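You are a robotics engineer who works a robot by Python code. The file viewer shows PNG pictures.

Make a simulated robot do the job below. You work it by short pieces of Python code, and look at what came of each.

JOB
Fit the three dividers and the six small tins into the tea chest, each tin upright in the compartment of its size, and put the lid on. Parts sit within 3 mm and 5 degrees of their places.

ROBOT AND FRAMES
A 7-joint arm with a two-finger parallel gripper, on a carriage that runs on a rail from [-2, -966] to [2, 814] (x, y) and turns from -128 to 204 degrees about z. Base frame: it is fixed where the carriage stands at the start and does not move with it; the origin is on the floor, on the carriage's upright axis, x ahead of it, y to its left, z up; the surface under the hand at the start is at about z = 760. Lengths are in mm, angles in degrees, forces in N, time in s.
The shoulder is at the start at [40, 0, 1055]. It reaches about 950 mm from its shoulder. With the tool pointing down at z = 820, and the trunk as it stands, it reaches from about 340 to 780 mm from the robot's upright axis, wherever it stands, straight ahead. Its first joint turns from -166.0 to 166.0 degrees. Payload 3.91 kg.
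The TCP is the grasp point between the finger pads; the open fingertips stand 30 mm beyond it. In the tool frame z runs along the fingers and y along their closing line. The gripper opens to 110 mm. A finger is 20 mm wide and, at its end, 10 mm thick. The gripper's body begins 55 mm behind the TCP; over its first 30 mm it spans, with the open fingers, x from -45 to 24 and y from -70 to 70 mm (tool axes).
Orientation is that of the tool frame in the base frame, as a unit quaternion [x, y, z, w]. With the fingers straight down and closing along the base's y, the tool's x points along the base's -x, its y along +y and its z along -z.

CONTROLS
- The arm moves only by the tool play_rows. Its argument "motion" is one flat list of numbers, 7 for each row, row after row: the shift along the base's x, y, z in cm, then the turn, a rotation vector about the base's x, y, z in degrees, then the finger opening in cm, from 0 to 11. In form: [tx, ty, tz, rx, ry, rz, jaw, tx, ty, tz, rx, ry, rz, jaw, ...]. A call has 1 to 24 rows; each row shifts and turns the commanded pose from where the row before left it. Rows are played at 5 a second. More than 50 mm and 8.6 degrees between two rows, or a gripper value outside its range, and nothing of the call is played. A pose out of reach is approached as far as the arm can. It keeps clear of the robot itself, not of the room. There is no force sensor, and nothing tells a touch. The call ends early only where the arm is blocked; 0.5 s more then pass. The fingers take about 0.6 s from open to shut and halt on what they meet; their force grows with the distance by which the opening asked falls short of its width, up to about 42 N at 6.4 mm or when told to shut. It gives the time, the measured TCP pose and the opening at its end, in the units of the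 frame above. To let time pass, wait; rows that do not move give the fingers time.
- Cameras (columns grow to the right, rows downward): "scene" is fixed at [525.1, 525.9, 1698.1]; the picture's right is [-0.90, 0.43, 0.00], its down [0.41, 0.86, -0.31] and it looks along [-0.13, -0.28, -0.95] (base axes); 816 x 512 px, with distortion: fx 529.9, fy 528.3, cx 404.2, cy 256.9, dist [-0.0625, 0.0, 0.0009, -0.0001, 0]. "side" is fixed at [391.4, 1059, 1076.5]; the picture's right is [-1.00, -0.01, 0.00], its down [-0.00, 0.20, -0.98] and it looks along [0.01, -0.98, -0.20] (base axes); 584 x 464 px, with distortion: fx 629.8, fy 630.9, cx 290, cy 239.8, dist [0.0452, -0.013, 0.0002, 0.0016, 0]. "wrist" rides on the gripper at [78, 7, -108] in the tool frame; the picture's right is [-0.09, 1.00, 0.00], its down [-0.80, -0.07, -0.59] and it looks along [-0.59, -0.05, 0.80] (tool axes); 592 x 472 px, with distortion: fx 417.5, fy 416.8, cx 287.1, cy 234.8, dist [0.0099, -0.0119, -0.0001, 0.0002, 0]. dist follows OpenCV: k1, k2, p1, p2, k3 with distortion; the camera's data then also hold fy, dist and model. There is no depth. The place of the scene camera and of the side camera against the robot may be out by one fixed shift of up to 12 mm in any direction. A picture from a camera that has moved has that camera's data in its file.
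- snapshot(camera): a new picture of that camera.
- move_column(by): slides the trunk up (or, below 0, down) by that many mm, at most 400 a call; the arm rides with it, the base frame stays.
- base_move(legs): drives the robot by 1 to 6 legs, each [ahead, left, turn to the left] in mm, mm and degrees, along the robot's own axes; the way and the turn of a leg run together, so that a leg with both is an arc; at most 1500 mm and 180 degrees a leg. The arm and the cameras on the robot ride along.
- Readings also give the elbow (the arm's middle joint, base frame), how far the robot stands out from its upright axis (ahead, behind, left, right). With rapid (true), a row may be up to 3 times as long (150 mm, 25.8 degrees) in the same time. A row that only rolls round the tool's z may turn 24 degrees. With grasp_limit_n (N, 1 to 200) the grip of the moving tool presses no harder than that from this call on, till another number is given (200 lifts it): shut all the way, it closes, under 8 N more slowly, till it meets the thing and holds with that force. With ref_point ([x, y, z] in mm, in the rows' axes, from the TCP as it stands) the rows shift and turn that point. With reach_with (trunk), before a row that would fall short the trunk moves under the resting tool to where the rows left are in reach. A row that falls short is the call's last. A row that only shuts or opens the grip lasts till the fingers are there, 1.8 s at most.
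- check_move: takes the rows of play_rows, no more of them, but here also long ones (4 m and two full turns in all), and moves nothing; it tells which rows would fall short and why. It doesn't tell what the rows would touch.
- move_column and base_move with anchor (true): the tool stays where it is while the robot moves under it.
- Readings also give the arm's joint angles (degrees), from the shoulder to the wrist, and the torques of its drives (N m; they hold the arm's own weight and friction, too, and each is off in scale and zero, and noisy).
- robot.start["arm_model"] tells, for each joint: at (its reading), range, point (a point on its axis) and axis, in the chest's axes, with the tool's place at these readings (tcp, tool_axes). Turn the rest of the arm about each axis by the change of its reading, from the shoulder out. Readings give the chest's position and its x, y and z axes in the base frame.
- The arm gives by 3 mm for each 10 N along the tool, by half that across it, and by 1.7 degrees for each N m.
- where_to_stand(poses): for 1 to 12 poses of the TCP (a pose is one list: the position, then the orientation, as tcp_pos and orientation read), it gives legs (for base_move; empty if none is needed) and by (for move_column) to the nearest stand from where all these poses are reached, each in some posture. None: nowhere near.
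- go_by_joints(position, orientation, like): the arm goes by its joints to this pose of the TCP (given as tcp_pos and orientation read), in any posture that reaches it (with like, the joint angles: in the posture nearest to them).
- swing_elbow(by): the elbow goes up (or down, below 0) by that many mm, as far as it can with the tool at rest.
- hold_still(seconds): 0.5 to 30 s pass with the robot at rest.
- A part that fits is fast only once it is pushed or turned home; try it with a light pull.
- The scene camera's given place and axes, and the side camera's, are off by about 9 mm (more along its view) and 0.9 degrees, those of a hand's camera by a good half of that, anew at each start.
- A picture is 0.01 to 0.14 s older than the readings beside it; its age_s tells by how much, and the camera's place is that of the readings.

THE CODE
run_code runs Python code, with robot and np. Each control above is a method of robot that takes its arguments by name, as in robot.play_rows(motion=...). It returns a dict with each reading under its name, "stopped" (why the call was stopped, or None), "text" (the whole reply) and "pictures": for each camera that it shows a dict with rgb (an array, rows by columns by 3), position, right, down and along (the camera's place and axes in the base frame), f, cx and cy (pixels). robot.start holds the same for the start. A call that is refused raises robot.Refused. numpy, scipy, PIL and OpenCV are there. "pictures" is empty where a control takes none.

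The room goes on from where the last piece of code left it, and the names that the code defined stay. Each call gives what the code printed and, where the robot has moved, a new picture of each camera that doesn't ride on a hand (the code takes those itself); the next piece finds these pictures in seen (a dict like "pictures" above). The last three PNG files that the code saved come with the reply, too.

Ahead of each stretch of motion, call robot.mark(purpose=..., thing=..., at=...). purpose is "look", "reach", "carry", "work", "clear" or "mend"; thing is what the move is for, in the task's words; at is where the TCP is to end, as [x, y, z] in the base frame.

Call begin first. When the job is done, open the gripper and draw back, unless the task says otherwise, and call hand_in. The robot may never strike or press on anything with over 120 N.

Request:
begin()

```text
The code runs in /workdir/runs/start0.
time_s: 0.0
tcp_pos: [435.1, 110.9, 1065.4]
orientation: [0.0, 1.0, 0.0, -0.001]
opening: 110.2
joint angles: [-2.6, 7.2, 13.9, 114.7, -2.0, 58.3, 17.5]
joint torques: [-0.44, -12.9, 0.18, -7.58, 0.04, 0.05, -0.12]
elbow: [121.1, 12.6, 1426.7]
trunk travel left (down, up): [-500.0, 90.0]
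robot x, y, heading: [-2.7, -0.4, 0.1]
stands out: [488.0, 209.0, 1025.0, 1176.0]
chest position: [-0.5, 0.8, 1054.7]
chest axes: [[1.0, 0.0, 0.0], [0.0, 1.0, 0.0], [0.0, 0.0, 1.0]]
at 0 s; pictures: scene, side
```

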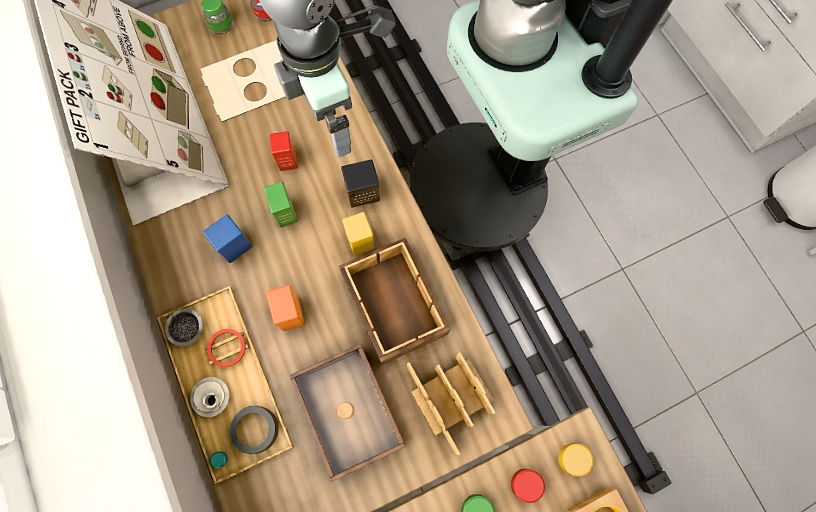

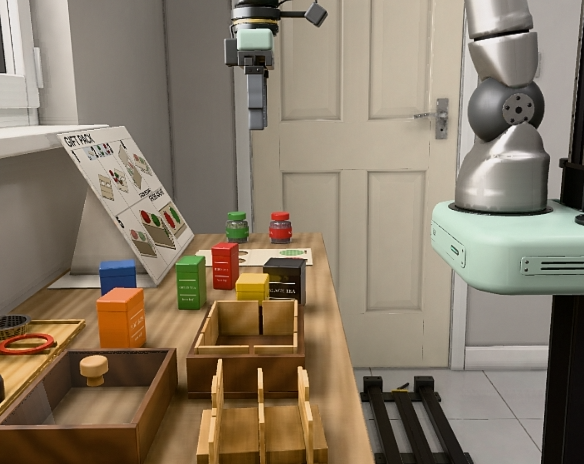

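```python
import numpy as np, cv2
from PIL import Image
print(robot.start.keys())
for k,v in robot.start.items():
    if k not in('pictures','text'): print(k,v)
P=robot.start['pictures']
for c,p in P.items():
    print(c,{k:v for k,v in p.items() if k!='rgb'})
sc=P['scene']['rgb']; sd=P['side']['rgb']
Image.fromarray(sc[200:500,260:540]).resize((1120,1200),Image.LANCZOS).save('a.png')
Image.fromarray(sd[220:464,0:360]).resize((1440,976),Image.LANCZOS).save('b.png')
r=robot.snapshot(camera='wrist')
w=r['pictures']['wrist']
print({k:v for k,v in w.items() if k!='rgb'})
Image.fromarray(w['rgb']).resize((1184,944),Image.LANCZOS).save('c.png')
```

```text
dict_keys(['stopped', 'text', 'time_s', 'tcp_pos', 'orientation', 'opening', 'joint angles', 'joint torques', 'elbow', 'trunk travel left (down, up)', 'robot x, y, heading', 'stands out', 'chest position', 'chest axes', 'pictures', 'arm_model'])
stopped None
time_s 0.0
tcp_pos [435.1, 110.9, 1065.4]
orientation [0.0, 1.0, 0.0, -0.001]
opening 110.2
joint angles [-2.6, 7.2, 13.9, 114.7, -2.0, 58.3, 17.5]
joint torques [-0.44, -12.9, 0.18, -7.58, 0.04, 0.05, -0.12]
elbow [121.1, 12.6, 1426.7]
trunk travel left (down, up) [-500.0, 90.0]
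robot x, y, heading [-2.7, -0.4, 0.1]
stands out [488.0, 209.0, 1025.0, 1176.0]
chest position [-0.5, 0.8, 1054.7]
chest axes [[1.0, 0.0, 0.0], [0.0, 1.0, 0.0], [0.0, 0.0, 1.0]]
arm_model {'at': [-2.65, 7.19, 13.94, 114.71, -2.03, 58.33, 17.54], 'range': [[-164.0, 164.0], [-84.0, 118.0], [-147.0, 147.0], [2.0, 147.0], [-164.0, 164.0], [-115.0, 115.0], [-172.0, 172.0]], 'point': [[40.0, 0.0, -160.0], [40.0, 0.0, 0.0], [54.2, 0.7, 113.1], [123.4, 13.0, 372.4], [236.2, 47.2, 344.1], [434.9, 110.1, 215.5], [434.9, 110.1, 145.5]], 'axis': [[0.0, 0.0, -1.0], [-0.0462, 0.9989, 0.0], [0.125, 0.0058, 0.9921], [-0.2836, 0.9585, 0.0301], [0.8114, 0.2566, -0.5251], [-0.3016, 0.9534, -0.0001], [-0.0001, -0.0001, -1.0]], 'slides': [False, False, False, False, False, False, False], 'tcp': [434.8, 110.1, 10.5], 'tool_axes': [[-1.0, -0.0002, 0.0001], [-0.0002, 1.0, -0.0001], [-0.0001, -0.0001, -1.0]]}
scene {'position': array([ 525.1,  525.9, 1698.1]), 'right': array([-0.9007,  0.4345,  0.    ]), 'down': array([ 0.4132,  0.8566, -0.3089]), 'along': array([-0.1342, -0.2782, -0.9511]), 'f': 529.9, 'cx': 404.2, 'cy': 256.9, 'fy': 528.3, 'dist': array([-0.0625,  0.    ,  0.0009, -0.0001,  0.    ]), 'model': 'radial', 'age_s': 0.112}
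wrist {'position': array([ 356.3,  116.8, 1173.8]), 'right': array([0.088 , 0.9961, 0.0016]), 'down': array([ 0.8015, -0.0718,  0.5937]), 'along': array([ 0.5916, -0.051 , -0.8047]), 'f': 417.5, 'cx': 287.1, 'cy': 234.8, 'fy': 416.8, 'dist': array([ 0.0099, -0.0119, -0.0001,  0.0002,  0.    ]), 'model': 'radial', 'age_s': 0.109}
side {'position': array([ 391.4, 1059. , 1076.5]), 'right': array([-1.    , -0.0067,  0.    ]), 'down': array([-0.0014,  0.204 , -0.979 ]), 'along': array([ 0.0065, -0.979 , -0.204 ]), 'f': 629.8, 'cx': 290.0, 'cy': 239.8, 'fy': 630.9, 'dist': array([ 0.0452, -0.013 ,  0.0002,  0.0016,  0.    ]), 'model': 'radial', 'age_s': 0.095}
{'position': array([ 356.3,  116.8, 1173.8]), 'right': array([0.088 , 0.9961, 0.0016]), 'down': array([ 0.8015, -0.0718,  0.5937]), 'along': array([ 0.5916, -0.051 , -0.8047]), 'f': 417.5, 'cx': 287.1, 'cy': 234.8, 'fy': 416.8, 'dist': array([ 0.0099, -0.0119, -0.0001,  0.0002,  0.    ]), 'model': 'radial', 'age_s': 0.109}
at 0 s; pictures: a.png, b.png, c.png
```

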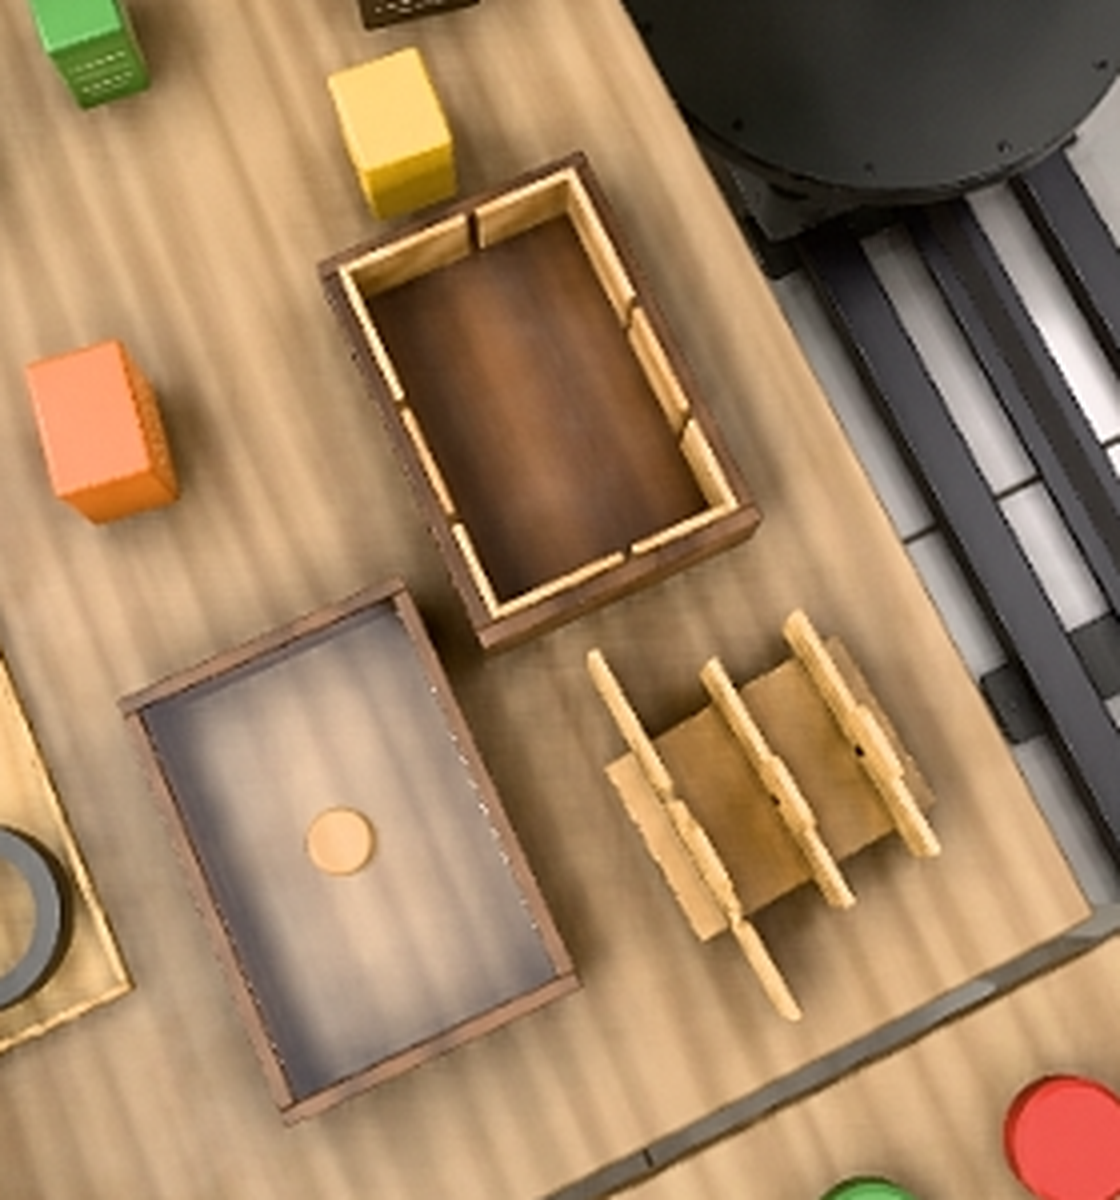

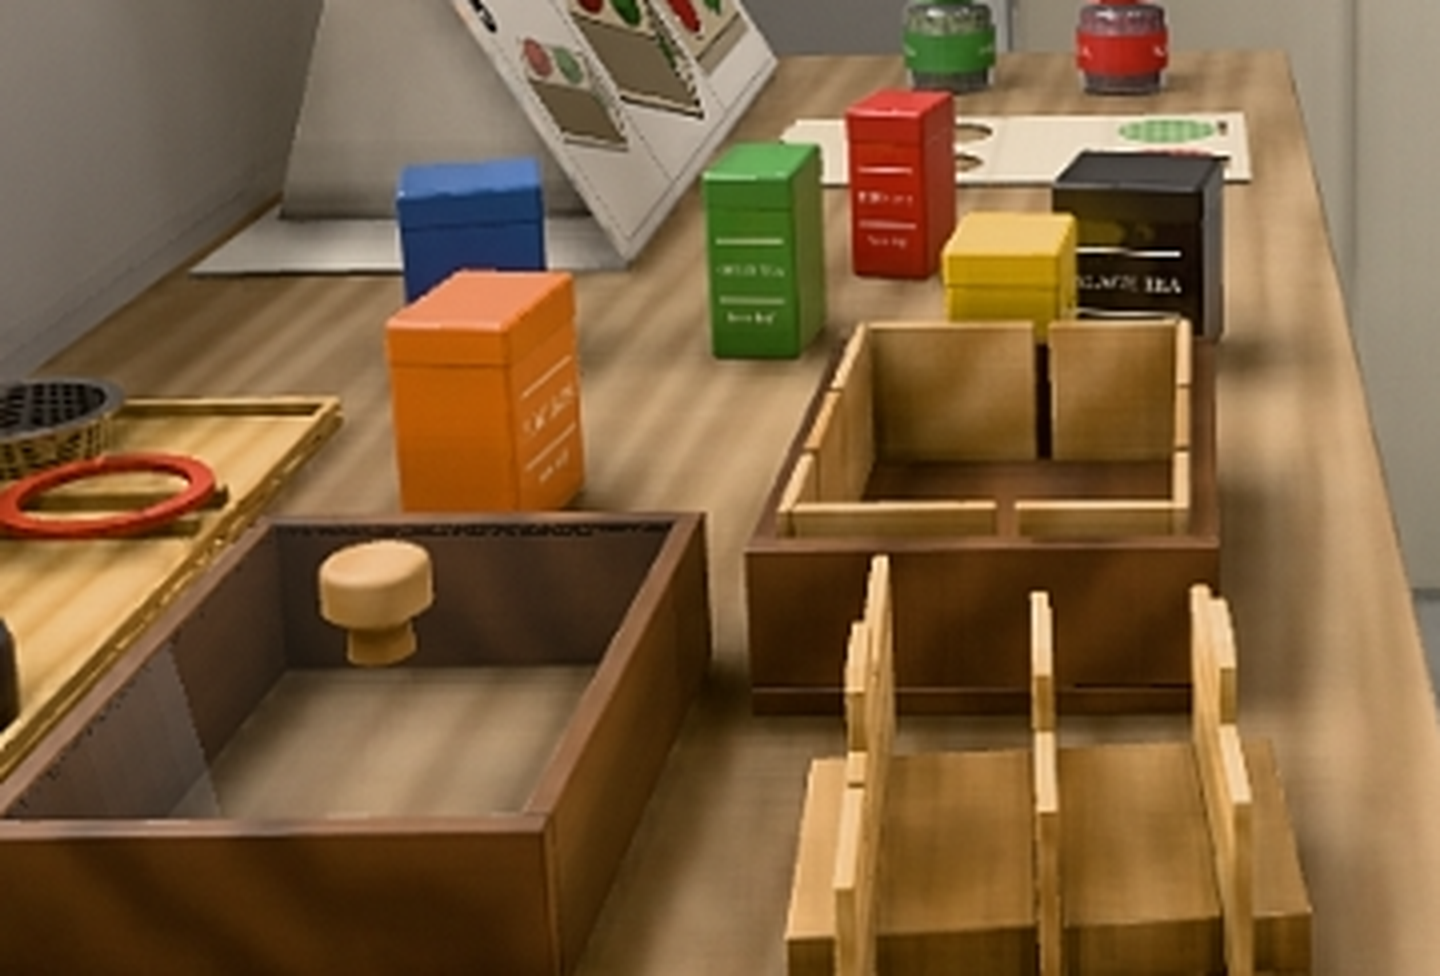

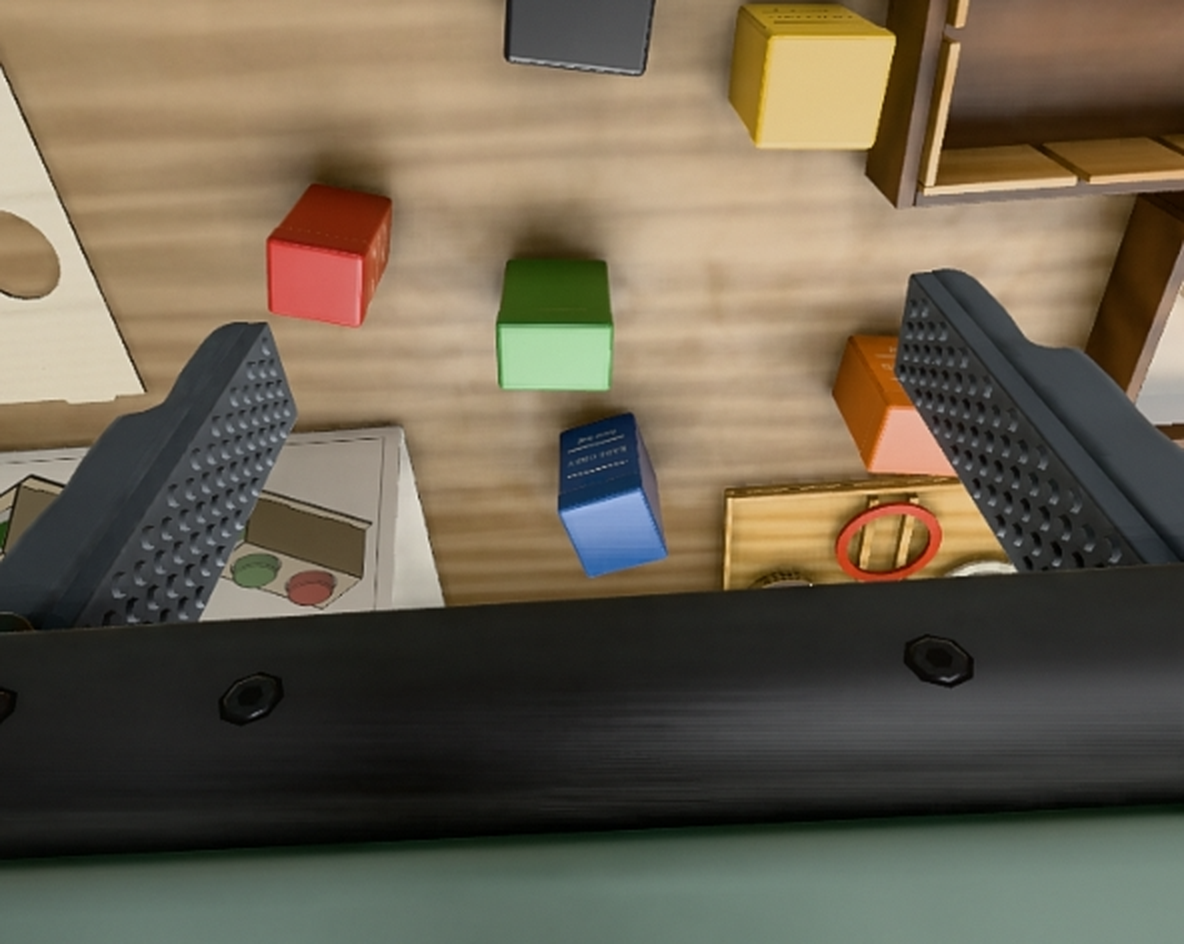

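```python
from scipy.spatial.transform import Rotation as Rot
from scipy.optimize import least_squares
from PIL import ImageDraw
import pickle, copy
def K_of(p): return np.array([[p['f'],0,p['cx']],[0,p['fy'],p['cy']],[0,0,1.]])
def R_of(p):
    R=np.array([p['right'],p['down'],p['along']],float)
    u,s,vt=np.linalg.svd(R); return u@vt
def proj(p,X):
    X=np.atleast_2d(np.array(X,float)); c=(X-p['position'])@R_of(p).T
    x=c[:,0]/c[:,2]; y=c[:,1]/c[:,2]; k1,k2,p1,p2,k3=p['dist']; r2=x*x+y*y
    d=1+k1*r2+k2*r2*r2+k3*r2**3
    xd=x*d+2*p1*x*y+p2*(r2+2*x*x); yd=y*d+p1*(r2+2*y*y)+2*p2*x*y
    return np.stack([p['f']*xd+p['cx'],p['fy']*yd+p['cy']],1)
def ray(p,uv):
    uv=np.array(uv,float).reshape(-1,1,2)
    n=cv2.undistortPoints(uv,K_of(p),np.array(p['dist'],float)).reshape(-1,2)
    d=np.c_[n,np.ones(len(n))]@R_of(p)
    return d/np.linalg.norm(d,axis=1,keepdims=True)
def onz(p,uv,z):
    d=ray(p,uv); t=(z-p['position'][2])/d[:,2]; return p['position']+d*t[:,None]
def tri(obs):
    A=np.zeros((3,3));b=np.zeros(3)
    for p,uv in obs:
        d=ray(p,uv)[0]; M=np.eye(3)-np.outer(d,d); A+=M;b+=M@p['position']
    X=np.linalg.solve(A,b)
    return X,[np.round(proj(p,X)[0]-uv,1) for p,uv in obs]
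def crop(p,x0,y0,x1,y1,s,name,segs=None,pts=None,grid=10,gamma=1.0):
    img=p['rgb']
    im=cv2.resize(img[y0:y1,x0:x1],None,fx=s,fy=s,interpolation=cv2.INTER_CUBIC)
    if gamma!=1: im=(255*(im/255.)**gamma).astype(np.uint8)
    im=Image.fromarray(im); d=ImageDraw.Draw(im)
    T=lambda u,v:((u-x0+0.5)*s-0.5,(v-y0+0.5)*s-0.5)
    if grid:
        for u in range((x0//grid+1)*grid,x1,grid):
            a=T(u,y0)[0]; d.line([(a,0),(a,8)],fill=(0,255,255)); d.text((a+2,8),str(u),fill=(0,255,255))
        for v in range((y0//grid+1)*grid,y1,grid):
            a=T(x0,v)[1]; d.line([(0,a),(8,a)],fill=(0,255,255)); d.text((10,a-5),str(v),fill=(0,255,255))
    if segs is not None:
        for a,b in segs:
            q=proj(p,np.linspace(a,b,6)); d.line([T(*k) for k in q],fill=(0,255,255),width=1)
    if pts is not None:
        for q in pts:
            a,b=T(*q); d.ellipse([a-2,b-2,a+2,b+2],outline=(255,0,255))
    im.save(name)
S0=P['scene'];D0=P['side'];W0=w
crop(S0,330,230,460,370,9,'a.png')
crop(S0,395,340,505,460,10,'b.png')
crop(D0,180,290,340,464,7,'c.png')
```

```text
at 0 s; pictures: a.png, b.png, c.png
```

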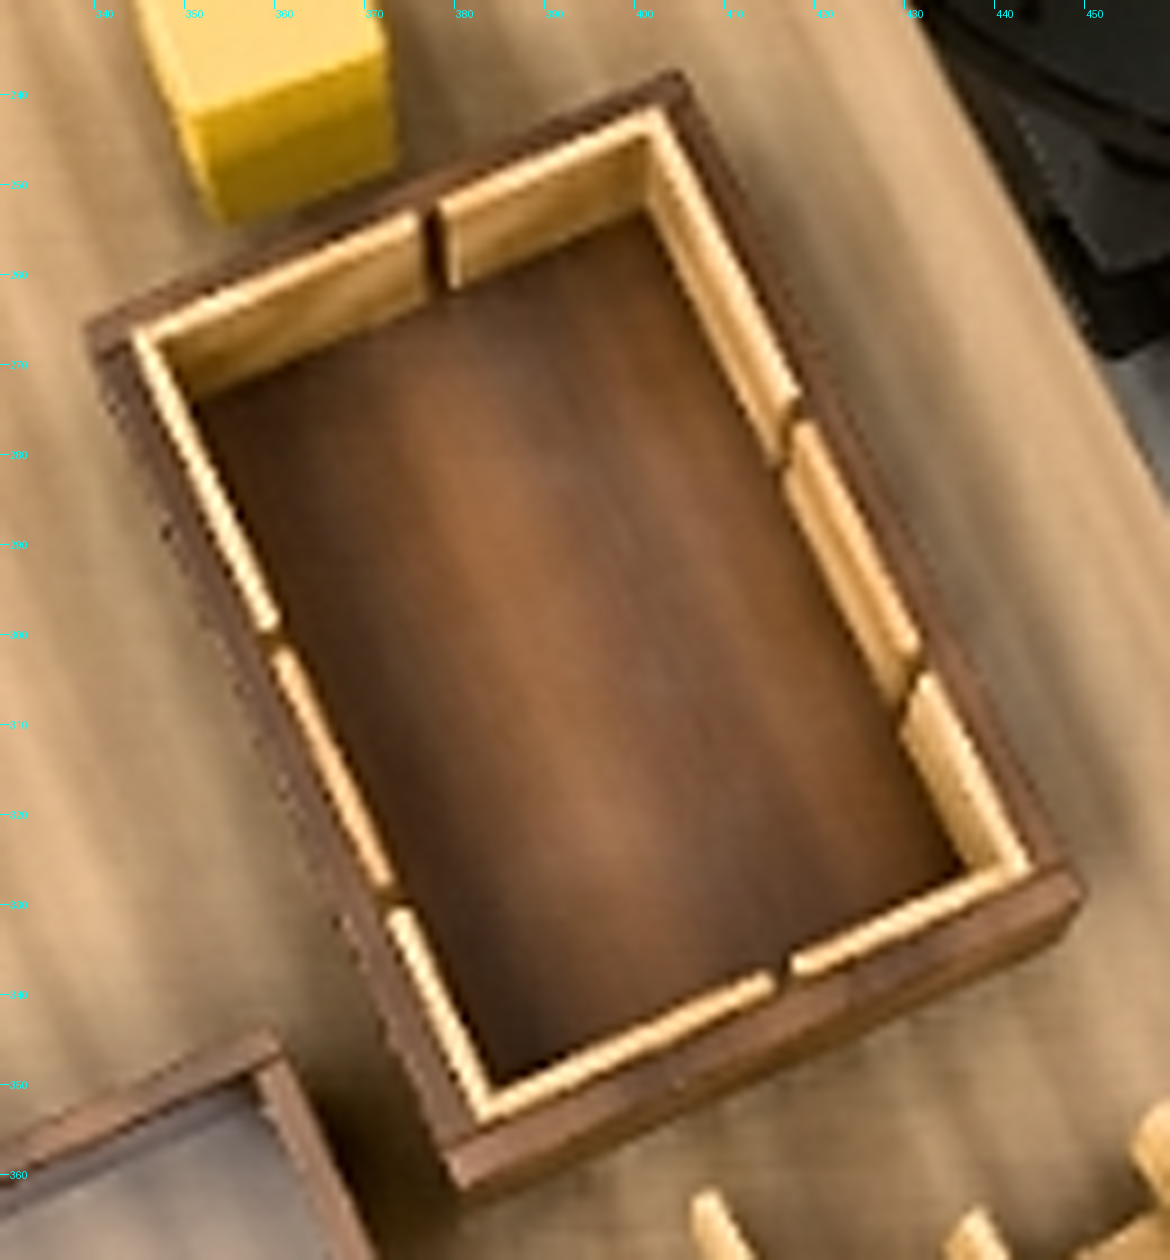

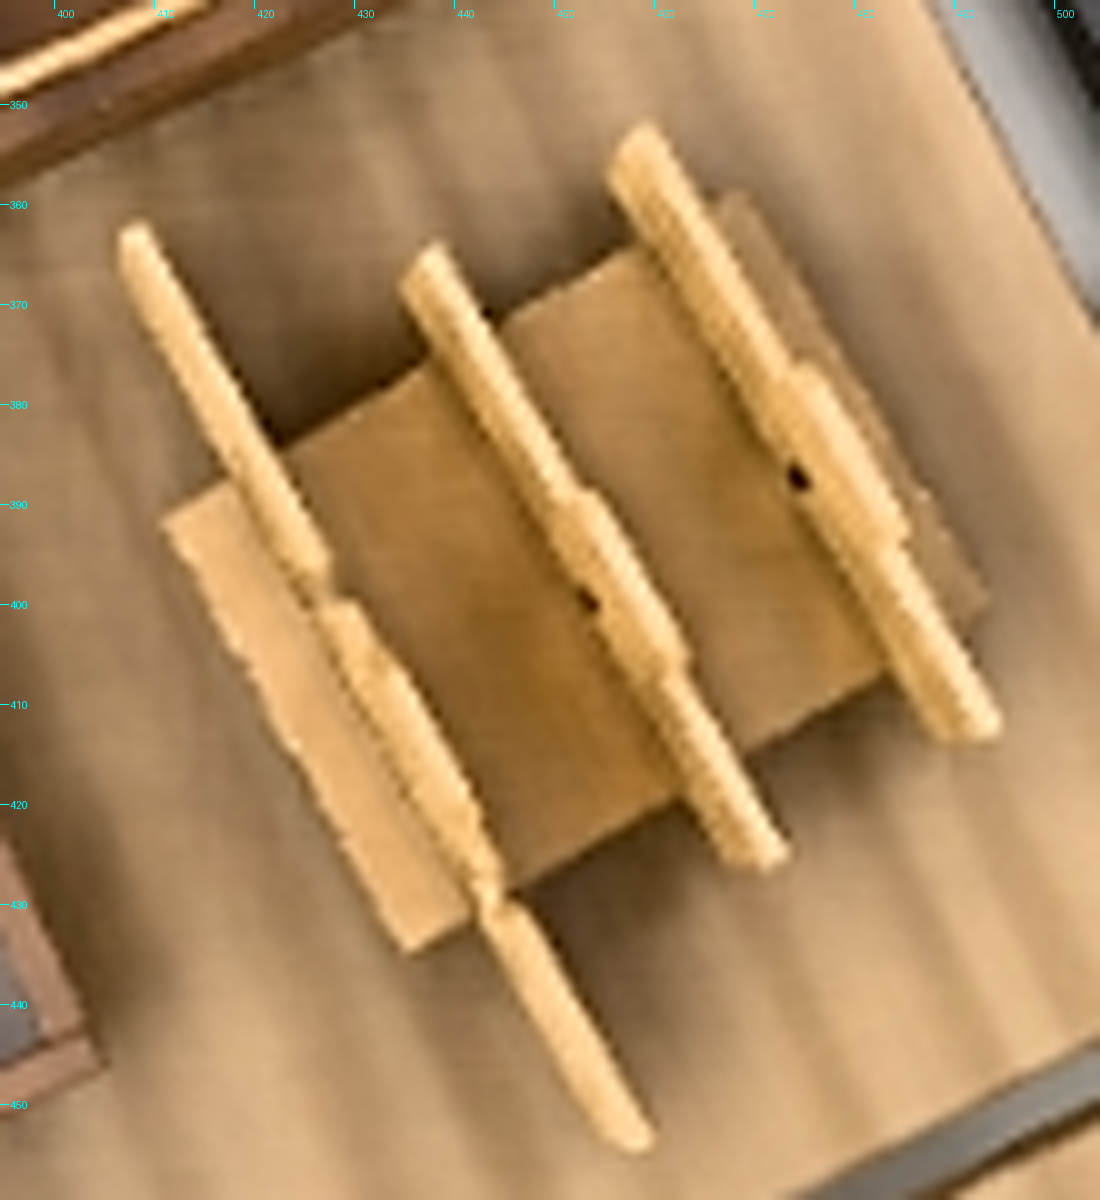

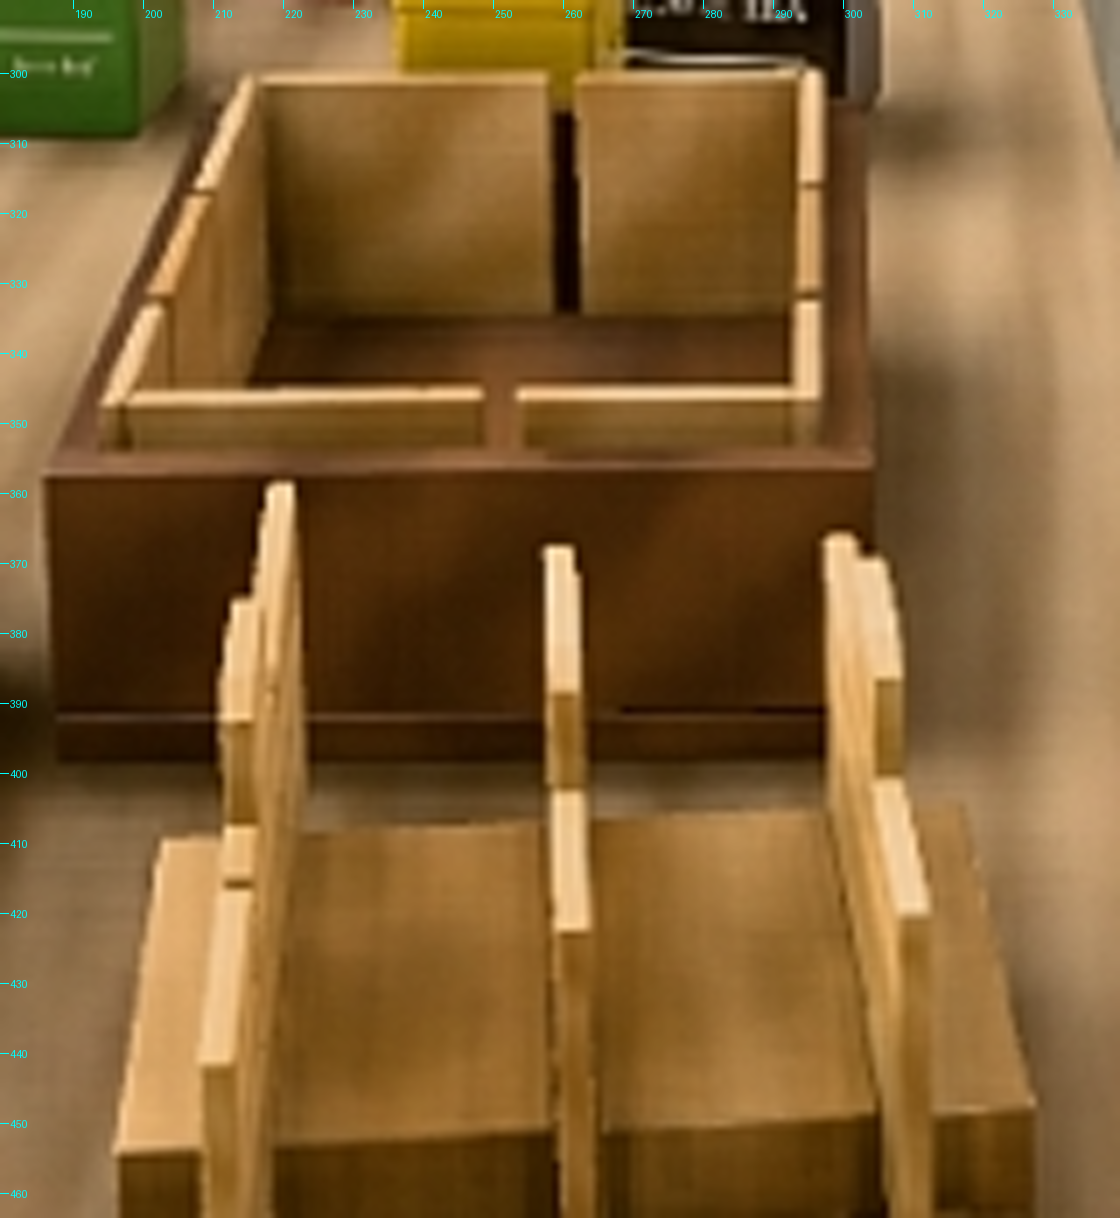

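```python
np.set_printoptions(precision=1,suppress=True,linewidth=160)
def C(x0,y0,s): return lambda a,b:((a+0.5)/s-0.5+x0,(b+0.5)/s-0.5+y0)
A=C(330,230,9);B=C(395,340,10);Dc=C(180,290,7)
F={
'ch_out_xp_yp':[(S0,A(455,1190)),(D0,Dc(43,472))],
'ch_out_xm_yp':[(S0,A(1086,890)),(D0,Dc(875,465))],
'ch_out_xm_ym':[(S0,A(680,68)),(D0,Dc(868,100))],
'lin_xp_yp':[(S0,A(480,1122)),(D0,Dc(102,405))],
'lin_xm_yp':[(S0,A(1033,868)),(D0,Dc(822,399))],
'lin_xm_ym':[(S0,A(660,106)),(D0,Dc(822,70))],
'lin_xp_ym':[(S0,A(130,333)),(D0,Dc(243,75))],
'slot_yp':[(S0,A(783,975)),(D0,Dc(500,394))],
'slot_ym':[(S0,A(428,213)),(D0,Dc(562,79))],
'slotxp1':[(S0,A(275,640)),(D0,Dc(203,192))],
'slotxp2':[(S0,A(392,897)),(D0,Dc(157,300))],
'slotxm1':[(S0,A(797,412)),(D0,Dc(812,185))],
'slotxm2':[(S0,A(920,665)),(D0,Dc(808,296))],
'L_ym':[(S0,B(137,225)),(D0,Dc(281,483))],
'L_yp':[(S0,B(640,1148)),(D0,Dc(217,1063))],
'S1_yp':[(S0,B(778,860)),(D0,Dc(573,930))],
'S2_yp':[(S0,B(990,730)),(D0,Dc(914,912))],
'S2_ym':[(S0,B(652,124)),(D0,Dc(840,535))],
'S1_tab_yp':[(S0,B(680,667)),(D0,Dc(566,690))],
'S1_tab_ym':[(S0,B(585,490)),(D0,Dc(558,546))],
'S2_tab_yp':[(S0,B(902,537)),(D0,Dc(889,678))],
'S2_tab_ym':[(S0,B(808,365)),(D0,Dc(872,558))],
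'rack_xp_ym':[(S0,B(160,522)),(D0,Dc(160,840))],
'rack_xp_yp':[(S0,B(410,955)),(D0,Dc(115,1153))],
'rack_xm_ym':[(S0,B(738,188)),(D0,Dc(963,803))],
'rack_xm_yp':[(S0,B(990,600)),(D0,Dc(1035,1105))],
}
for k,o in F.items(): print(k,*tri(o))
crop(S0,195,120,390,340,6,'a.png')
crop(D0,85,235,320,355,6,'b.png')
crop(S0,280,335,415,490,8,'c.png')
```

```text
ch_out_xp_yp [512.4 413.5 811.5] [array([ 1.5, -1.2]), array([-2.9,  0.3])]
ch_out_xm_yp [382.7 415.  813.3] [array([ 1.5, -0.8]), array([-2.6,  0.4])]
ch_out_xm_ym [380.7 234.8 815.2] [array([ 1.1, -0.6]), array([-1.7,  0.3])]
lin_xp_yp [503.7 405.4 819.3] [array([ 1.3, -0.9]), array([-2.4,  0.3])]
lin_xm_yp [391.  408.  821.4] [array([ 1.5, -0.9]), array([-2.6,  0.4])]
lin_xm_ym [389.3 243.1 823.9] [array([ 1. , -0.6]), array([-1.4,  0.2])]
lin_xp_ym [501.2 239.9 821.8] [array([ 0.8, -0.5]), array([-1.2,  0.1])]
slot_yp [441.5 405.6 821.2] [array([ 1.5, -1. ]), array([-2.7,  0.4])]
slot_ym [439.3 242.8 822. ] [array([ 0.8, -0.5]), array([-1.3,  0.2])]
slotxp1 [500.5 306.9 820.9] [array([ 1.1, -0.7]), array([-1.7,  0.2])]
slotxp2 [501.1 360.8 820.3] [array([ 1.1, -0.8]), array([-1.9,  0.2])]
slotxm1 [392.  310.2 823.3] [array([ 1.3, -0.8]), array([-2.1,  0.3])]
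slotxm2 [392.9 364.5 822.4] [array([ 1.4, -0.8]), array([-2.3,  0.4])]
L_ym [471.9 435.2 818.7] [array([ 1.1, -0.8]), array([-2.2,  0.3])]
L_yp [461.9 599.3 816.5] [array([ 2.1, -1.6]), array([-5.2,  0.7])]
S1_yp [422.4 570.2 817.5] [array([ 1.9, -1.3]), array([-4.4,  0.7])]
S2_yp [381.9 567.5 818.4] [array([ 2.3, -1.3]), array([-5. ,  0.8])]
S2_ym [388.1 457.6 820.1] [array([ 1.2, -0.7]), array([-2.3,  0.4])]
S1_tab_yp [424.6 536.6 832.6] [array([ 1.8, -1.2]), array([-3.8,  0.6])]
S1_tab_ym [426.8 505.8 838.9] [array([ 1.5, -1. ]), array([-3.1,  0.5])]
S2_tab_yp [383.5 534.4 833.3] [array([ 1.9, -1.1]), array([-3.8,  0.6])]
S2_tab_ym [385.  504.  836.4] [array([ 1.7, -1. ]), array([-3.4,  0.6])]
rack_xp_ym [486.5 477.6 782.3] [array([ 1.8, -1.4]), array([-3.9,  0.5])]
rack_xp_yp [480.2 558.6 781.5] [array([ 1.7, -1.4]), array([-4.2,  0.6])]
rack_xm_ym [372.4 471.  784.7] [array([ 2.2, -1.3]), array([-4.3,  0.7])]
rack_xm_yp [366.2 550.6 783.5] [array([ 2.3, -1.3]), array([-4.9,  0.8])]
at 0 s; pictures: a.png, b.png, c.png
```

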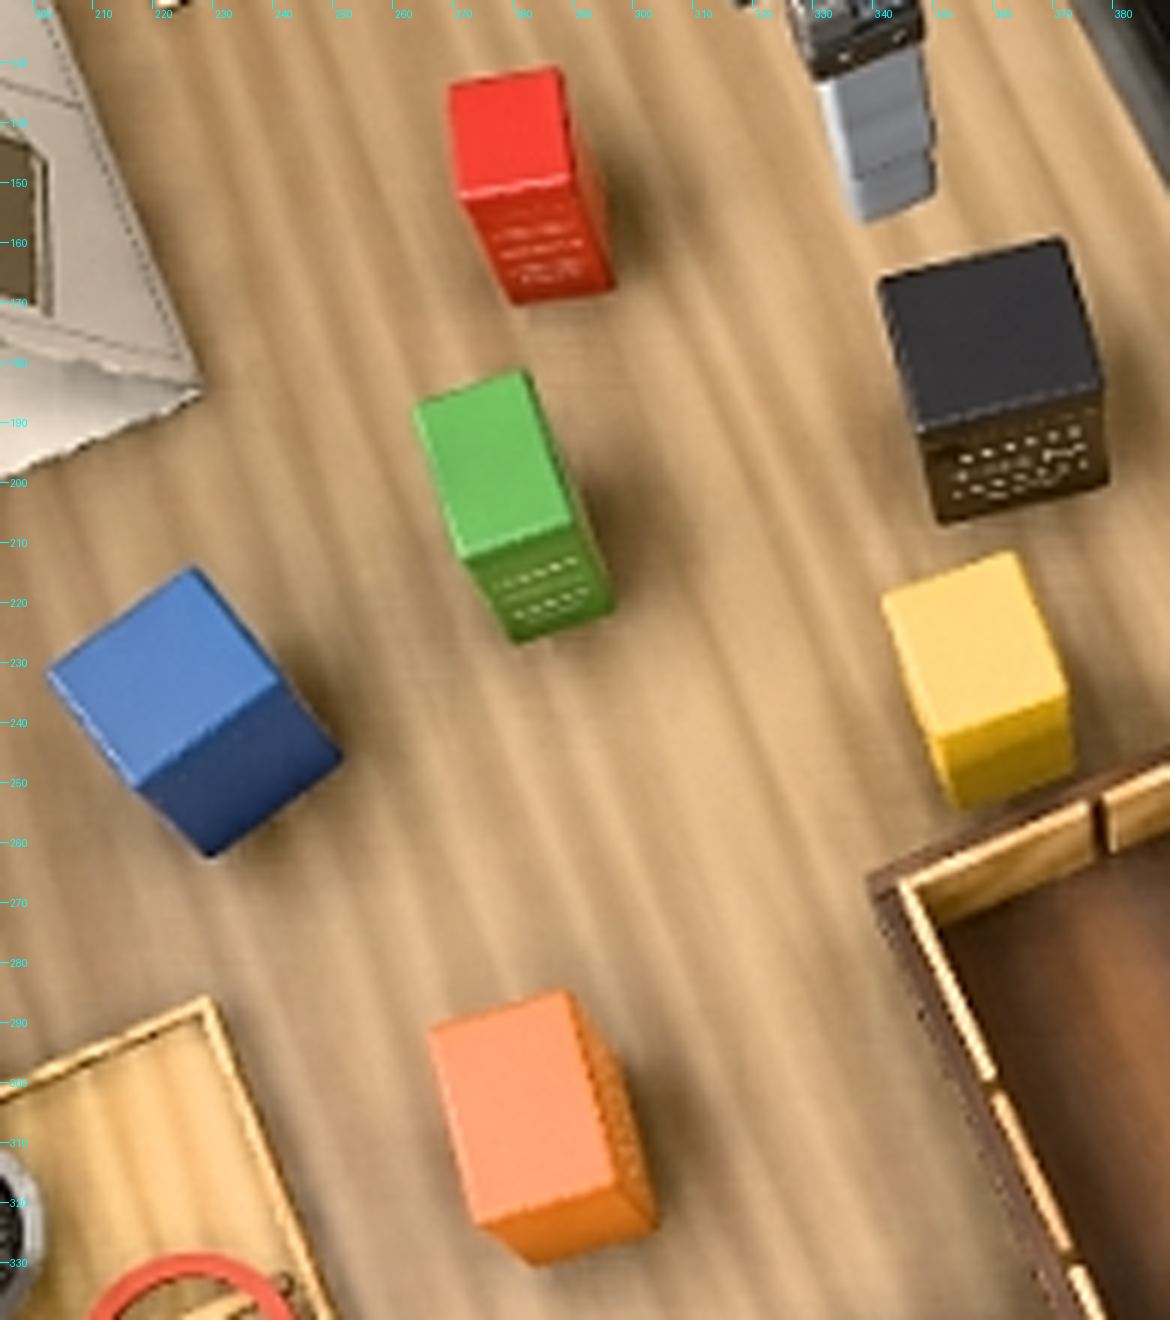

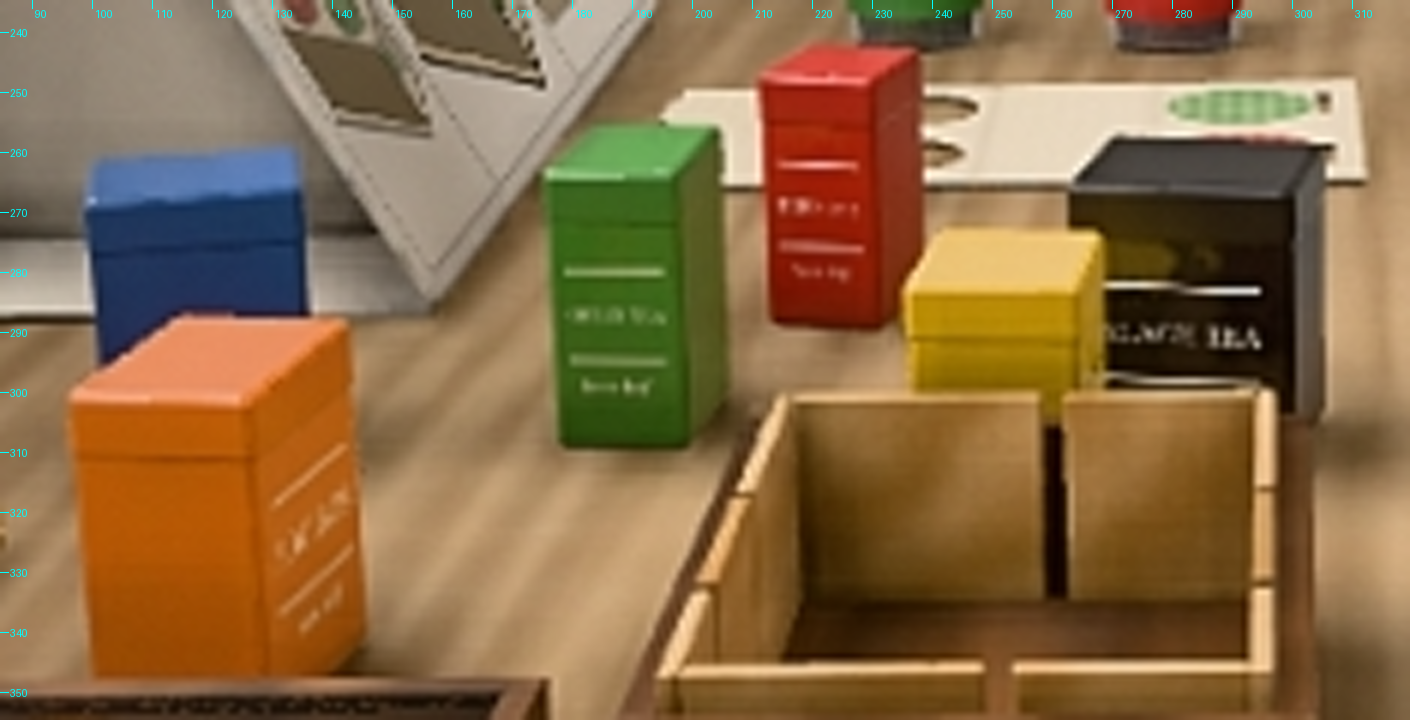

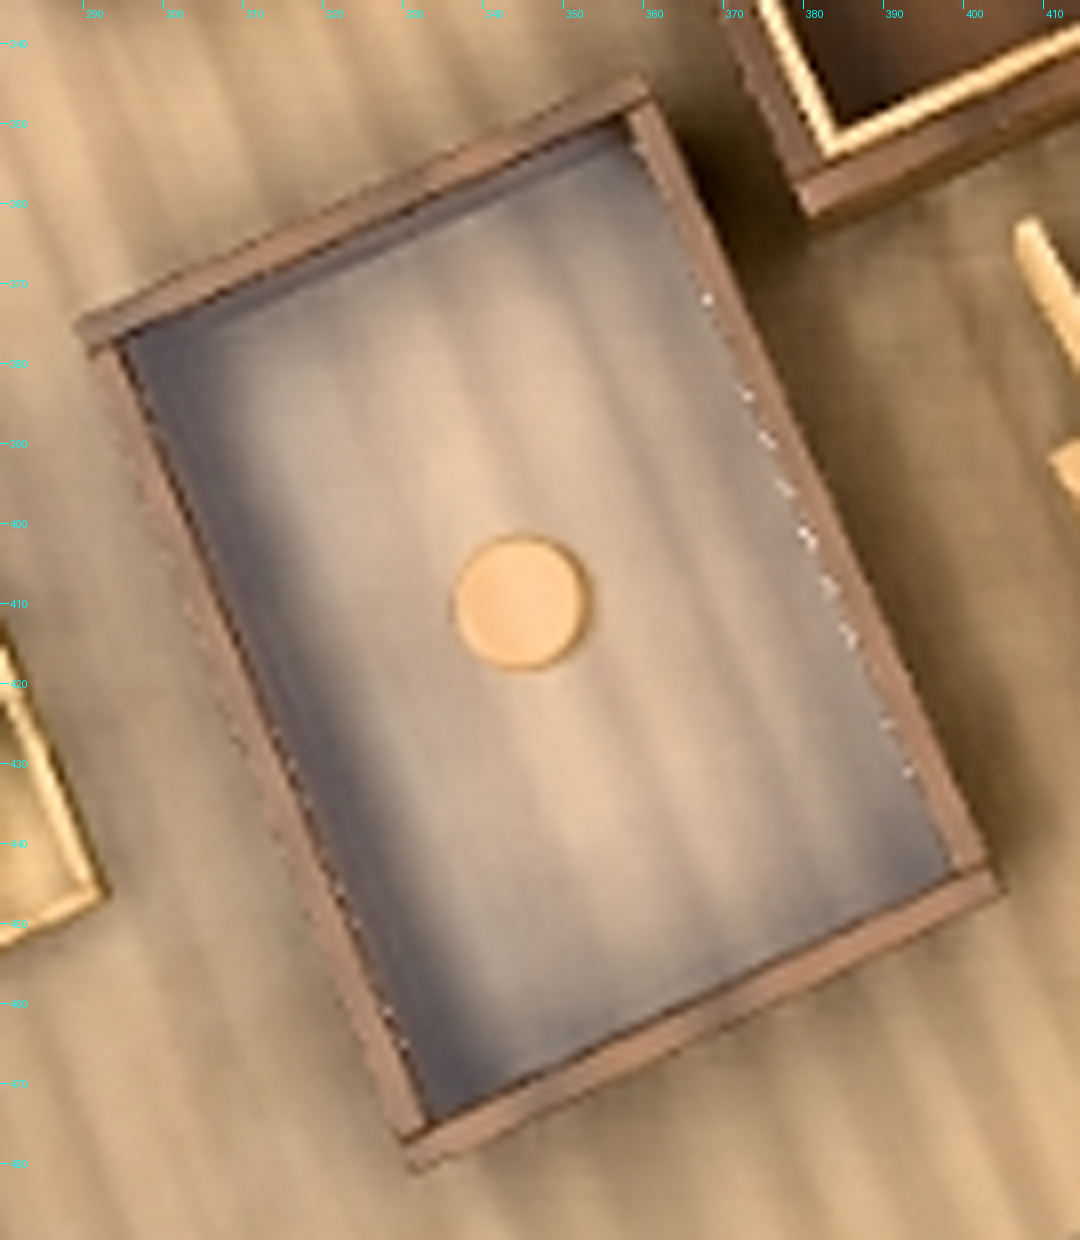

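```python
R0=Rot.from_quat([0,1,0,0])
def Ryaw(a): return Rot.from_euler('z',a,degrees=True)*R0
def toolpts(r,X): return np.array(r['tcp_pos'])+Rot.from_quat(r['orientation']).apply(np.array(X,float))
r0=r
segs=[]
for sgn in(-1,1):
    y=sgn*55.1
    for a,b in [((10,y,30),(-10,y,30)),((10,y,30),(10,y,-30)),((-10,y,30),(-10,y,-30)),((10,y,30),(10,y+sgn*10,30))]:
        segs.append(toolpts(r0,[a,b]))
crop(W0,0,140,170,330,6,'a.png',segs=segs,gamma=0.7)
crop(W0,430,120,592,300,6,'b.png',segs=segs,gamma=0.7)
Rt=Rot.from_quat(r0['orientation']).as_matrix()
print('cam in tool',Rt.T@(W0['position']-np.array(r0['tcp_pos'])),np.round(R_of(W0)@Rt,4).tolist())
print(r0['tcp_pos'],r0['orientation'],r0['text'])
A=C(195,120,6);Bd=C(85,235,6);Wc=C(0,0,2)
T={'red':[(450,85),(557,66),(572,178),(460,196)],'green':[(413,403),(523,367),(575,515),(462,558)],'black':[(877,278),(1062,236),(1104,383),(917,428)],
'yellow':[(881,594),(1012,550),(1068,692),(935,738)],'blue':[(47,674),(194,564),(282,677),(132,793)],'orange':[(428,1030),(567,989),(615,1183),(474,1226)]}
for k,v in T.items():
    X=onz(S0,[A(*q) for q in v],832); e=np.roll(X,-1,0)-X
    print(k,X.mean(0),np.linalg.norm(e,axis=1),np.degrees(np.arctan2(e[:,1],e[:,0])))
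A=C(280,335,8)
X=onz(S0,[A(*q) for q in [(72,322),(640,72),(1003,892),(413,1172)]],812);e=np.roll(X,-1,0)-X
print('lid',X.mean(0),np.linalg.norm(e,axis=1),np.degrees(np.arctan2(e[:,1],e[:,0])))
print(tri([(S0,A(521,603)),(D0,(376/4-.5,220+560/4-.5))]))
for pos,yaw in [((467,525,860),90),((385,520,860),90),((440,325,860),90),((445,325,860),0),((590,500,860),0),((590,500,860),90),((590,500,950),0),((670,170,850),0),((420,90,850),0),((415,275,850),0)]:
    q=robot.where_to_stand(poses=[list(pos)+list(Ryaw(yaw).as_quat())]); print(pos,yaw,q['text'] if q else q)
```

```text
Traceback (most recent call last):
  File "code4", line 10, in <module>
    segs.append(toolpts(r0,[a,b]))
                ~~~~~~~^^^^^^^^^^
  File "code4", line 4, in toolpts
    def toolpts(r,X): return np.array(r['tcp_pos'])+Rot.from_quat(r['orientation']).apply(np.array(X,float))
                                      ~^^^^^^^^^^^
KeyError: 'tcp_pos'
at 0 s; pictures: none, as the robot has not moved
```

```python
print(r.keys(), r['text'])
r0=robot.start
segs=[]
for sgn in(-1,1):
    y=sgn*55.1
    for a,b in [((10,y,30),(-10,y,30)),((10,y,30),(10,y,-30)),((-10,y,30),(-10,y,-30)),((10,y,30),(10,y+sgn*10,30))]:
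        segs.append(toolpts(r0,[a,b]))
crop(W0,0,140,170,330,6,'a.png',segs=segs,gamma=0.7)
crop(W0,430,120,592,300,6,'b.png',segs=segs,gamma=0.7)
Rt=Rot.from_quat(r0['orientation']).as_matrix()
print('cam in tool',Rt.T@(W0['position']-np.array(r0['tcp_pos'])),np.round(R_of(W0)@Rt,4).tolist())
A=C(195,120,6);Bd=C(85,235,6);Wc=C(0,0,2)
T={'red':[(450,85),(557,66),(572,178),(460,196)],'green':[(413,403),(523,367),(575,515),(462,558)],'black':[(877,278),(1062,236),(1104,383),(917,428)],
'yellow':[(881,594),(1012,550),(1068,692),(935,738)],'blue':[(47,674),(194,564),(282,677),(132,793)],'orange':[(428,1030),(567,989),(615,1183),(474,1226)]}
for k,v in T.items():
    X=onz(S0,[A(*q) for q in v],832); e=np.roll(X,-1,0)-X
    print(k,X.mean(0),np.linalg.norm(e,axis=1),np.degrees(np.arctan2(e[:,1],e[:,0])))
A=C(280,335,8)
X=onz(S0,[A(*q) for q in [(72,322),(640,72),(1003,892),(413,1172)]],812);e=np.roll(X,-1,0)-X
print('lid',X.mean(0),np.linalg.norm(e,axis=1),np.degrees(np.arctan2(e[:,1],e[:,0])))
print(tri([(S0,A(521,603)),(D0,(376/4-.5,220+560/4-.5))]))
for pos,yaw in [((467,525,860),90),((385,520,860),90),((440,325,860),90),((445,325,860),0),((590,500,860),0),((590,500,860),90),((590,500,950),0),((670,170,850),0),((420,90,850),0),((415,275,850),0)]:
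    q=robot.where_to_stand(poses=[list(pos)+list(Ryaw(yaw).as_quat())]); print(pos,yaw,q['text'] if q else q)
```

```text
dict_keys(['stopped', 'text', 'taken', 'pictures']) taken
cam in tool [  79.     5.9 -108.2] [[-0.088, 0.9961, -0.0018], [-0.8003, -0.0718, -0.5953], [-0.5931, -0.051, 0.8035]]
red [513.5 -33.  832. ] [33.8 40.6 34.8 39.9] [ 165.4   75.1  -15.7 -106.4]
green [558.9  69.8 832. ] [34.6 52.5 35.5 54.2] [174.3  85.7  -2.9 -95.2]
black [407.4  95.6 832. ] [57.8 51.6 57.7 52.3] [ 168.5   79.6  -10.9 -100.3]
yellow [453.3 186.3 832. ] [40.7 48.1 40.8 48.2] [174.4  85.4  -5.4 -94.7]
blue [671.8  92.  832. ] [53.1 46.8 54.1 47.4] [-164.8  104.    15.8  -77.2]
orange [624.4 257.9 832. ] [40.4 58.3 40.3 58.5] [171.5  81.2  -8.1 -98.7]
lid [598.5 460.5 812. ] [127.1 180.2 126.7 181.1] [178.4  89.1  -1.1 -90.7]
(array([596.2, 460.2, 828.2]), [array([ 1.1, -1.1]), array([-2.5,  0.2])])
(467, 525, 860) 90 legs: [[0.4, 147.7, 0.0]]
by: 0.0
(385, 520, 860) 90 legs: [[0.2, 72.7, 0.0]]
by: 0.0
(440, 325, 860) 90 legs: []
by: 0.0
(445, 325, 860) 0 legs: []
by: 0.0
(590, 500, 860) 0 legs: [[0.7, 297.7, 0.0]]
by: 0.0
(590, 500, 860) 90 legs: [[0.7, 297.7, 0.0]]
by: 0.0
(590, 500, 950) 0 legs: [[0.7, 297.7, 0.0]]
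by: 0.0
(670, 170, 850) 0 legs: [[0.2, 72.7, 0.0]]
by: 0.0
(420, 90, 850) 0 legs: []
by: 0.0
(415, 275, 850) 0 legs: []
by: 0.0
at 0 s; pictures: scene, side, a.png, b.png
```

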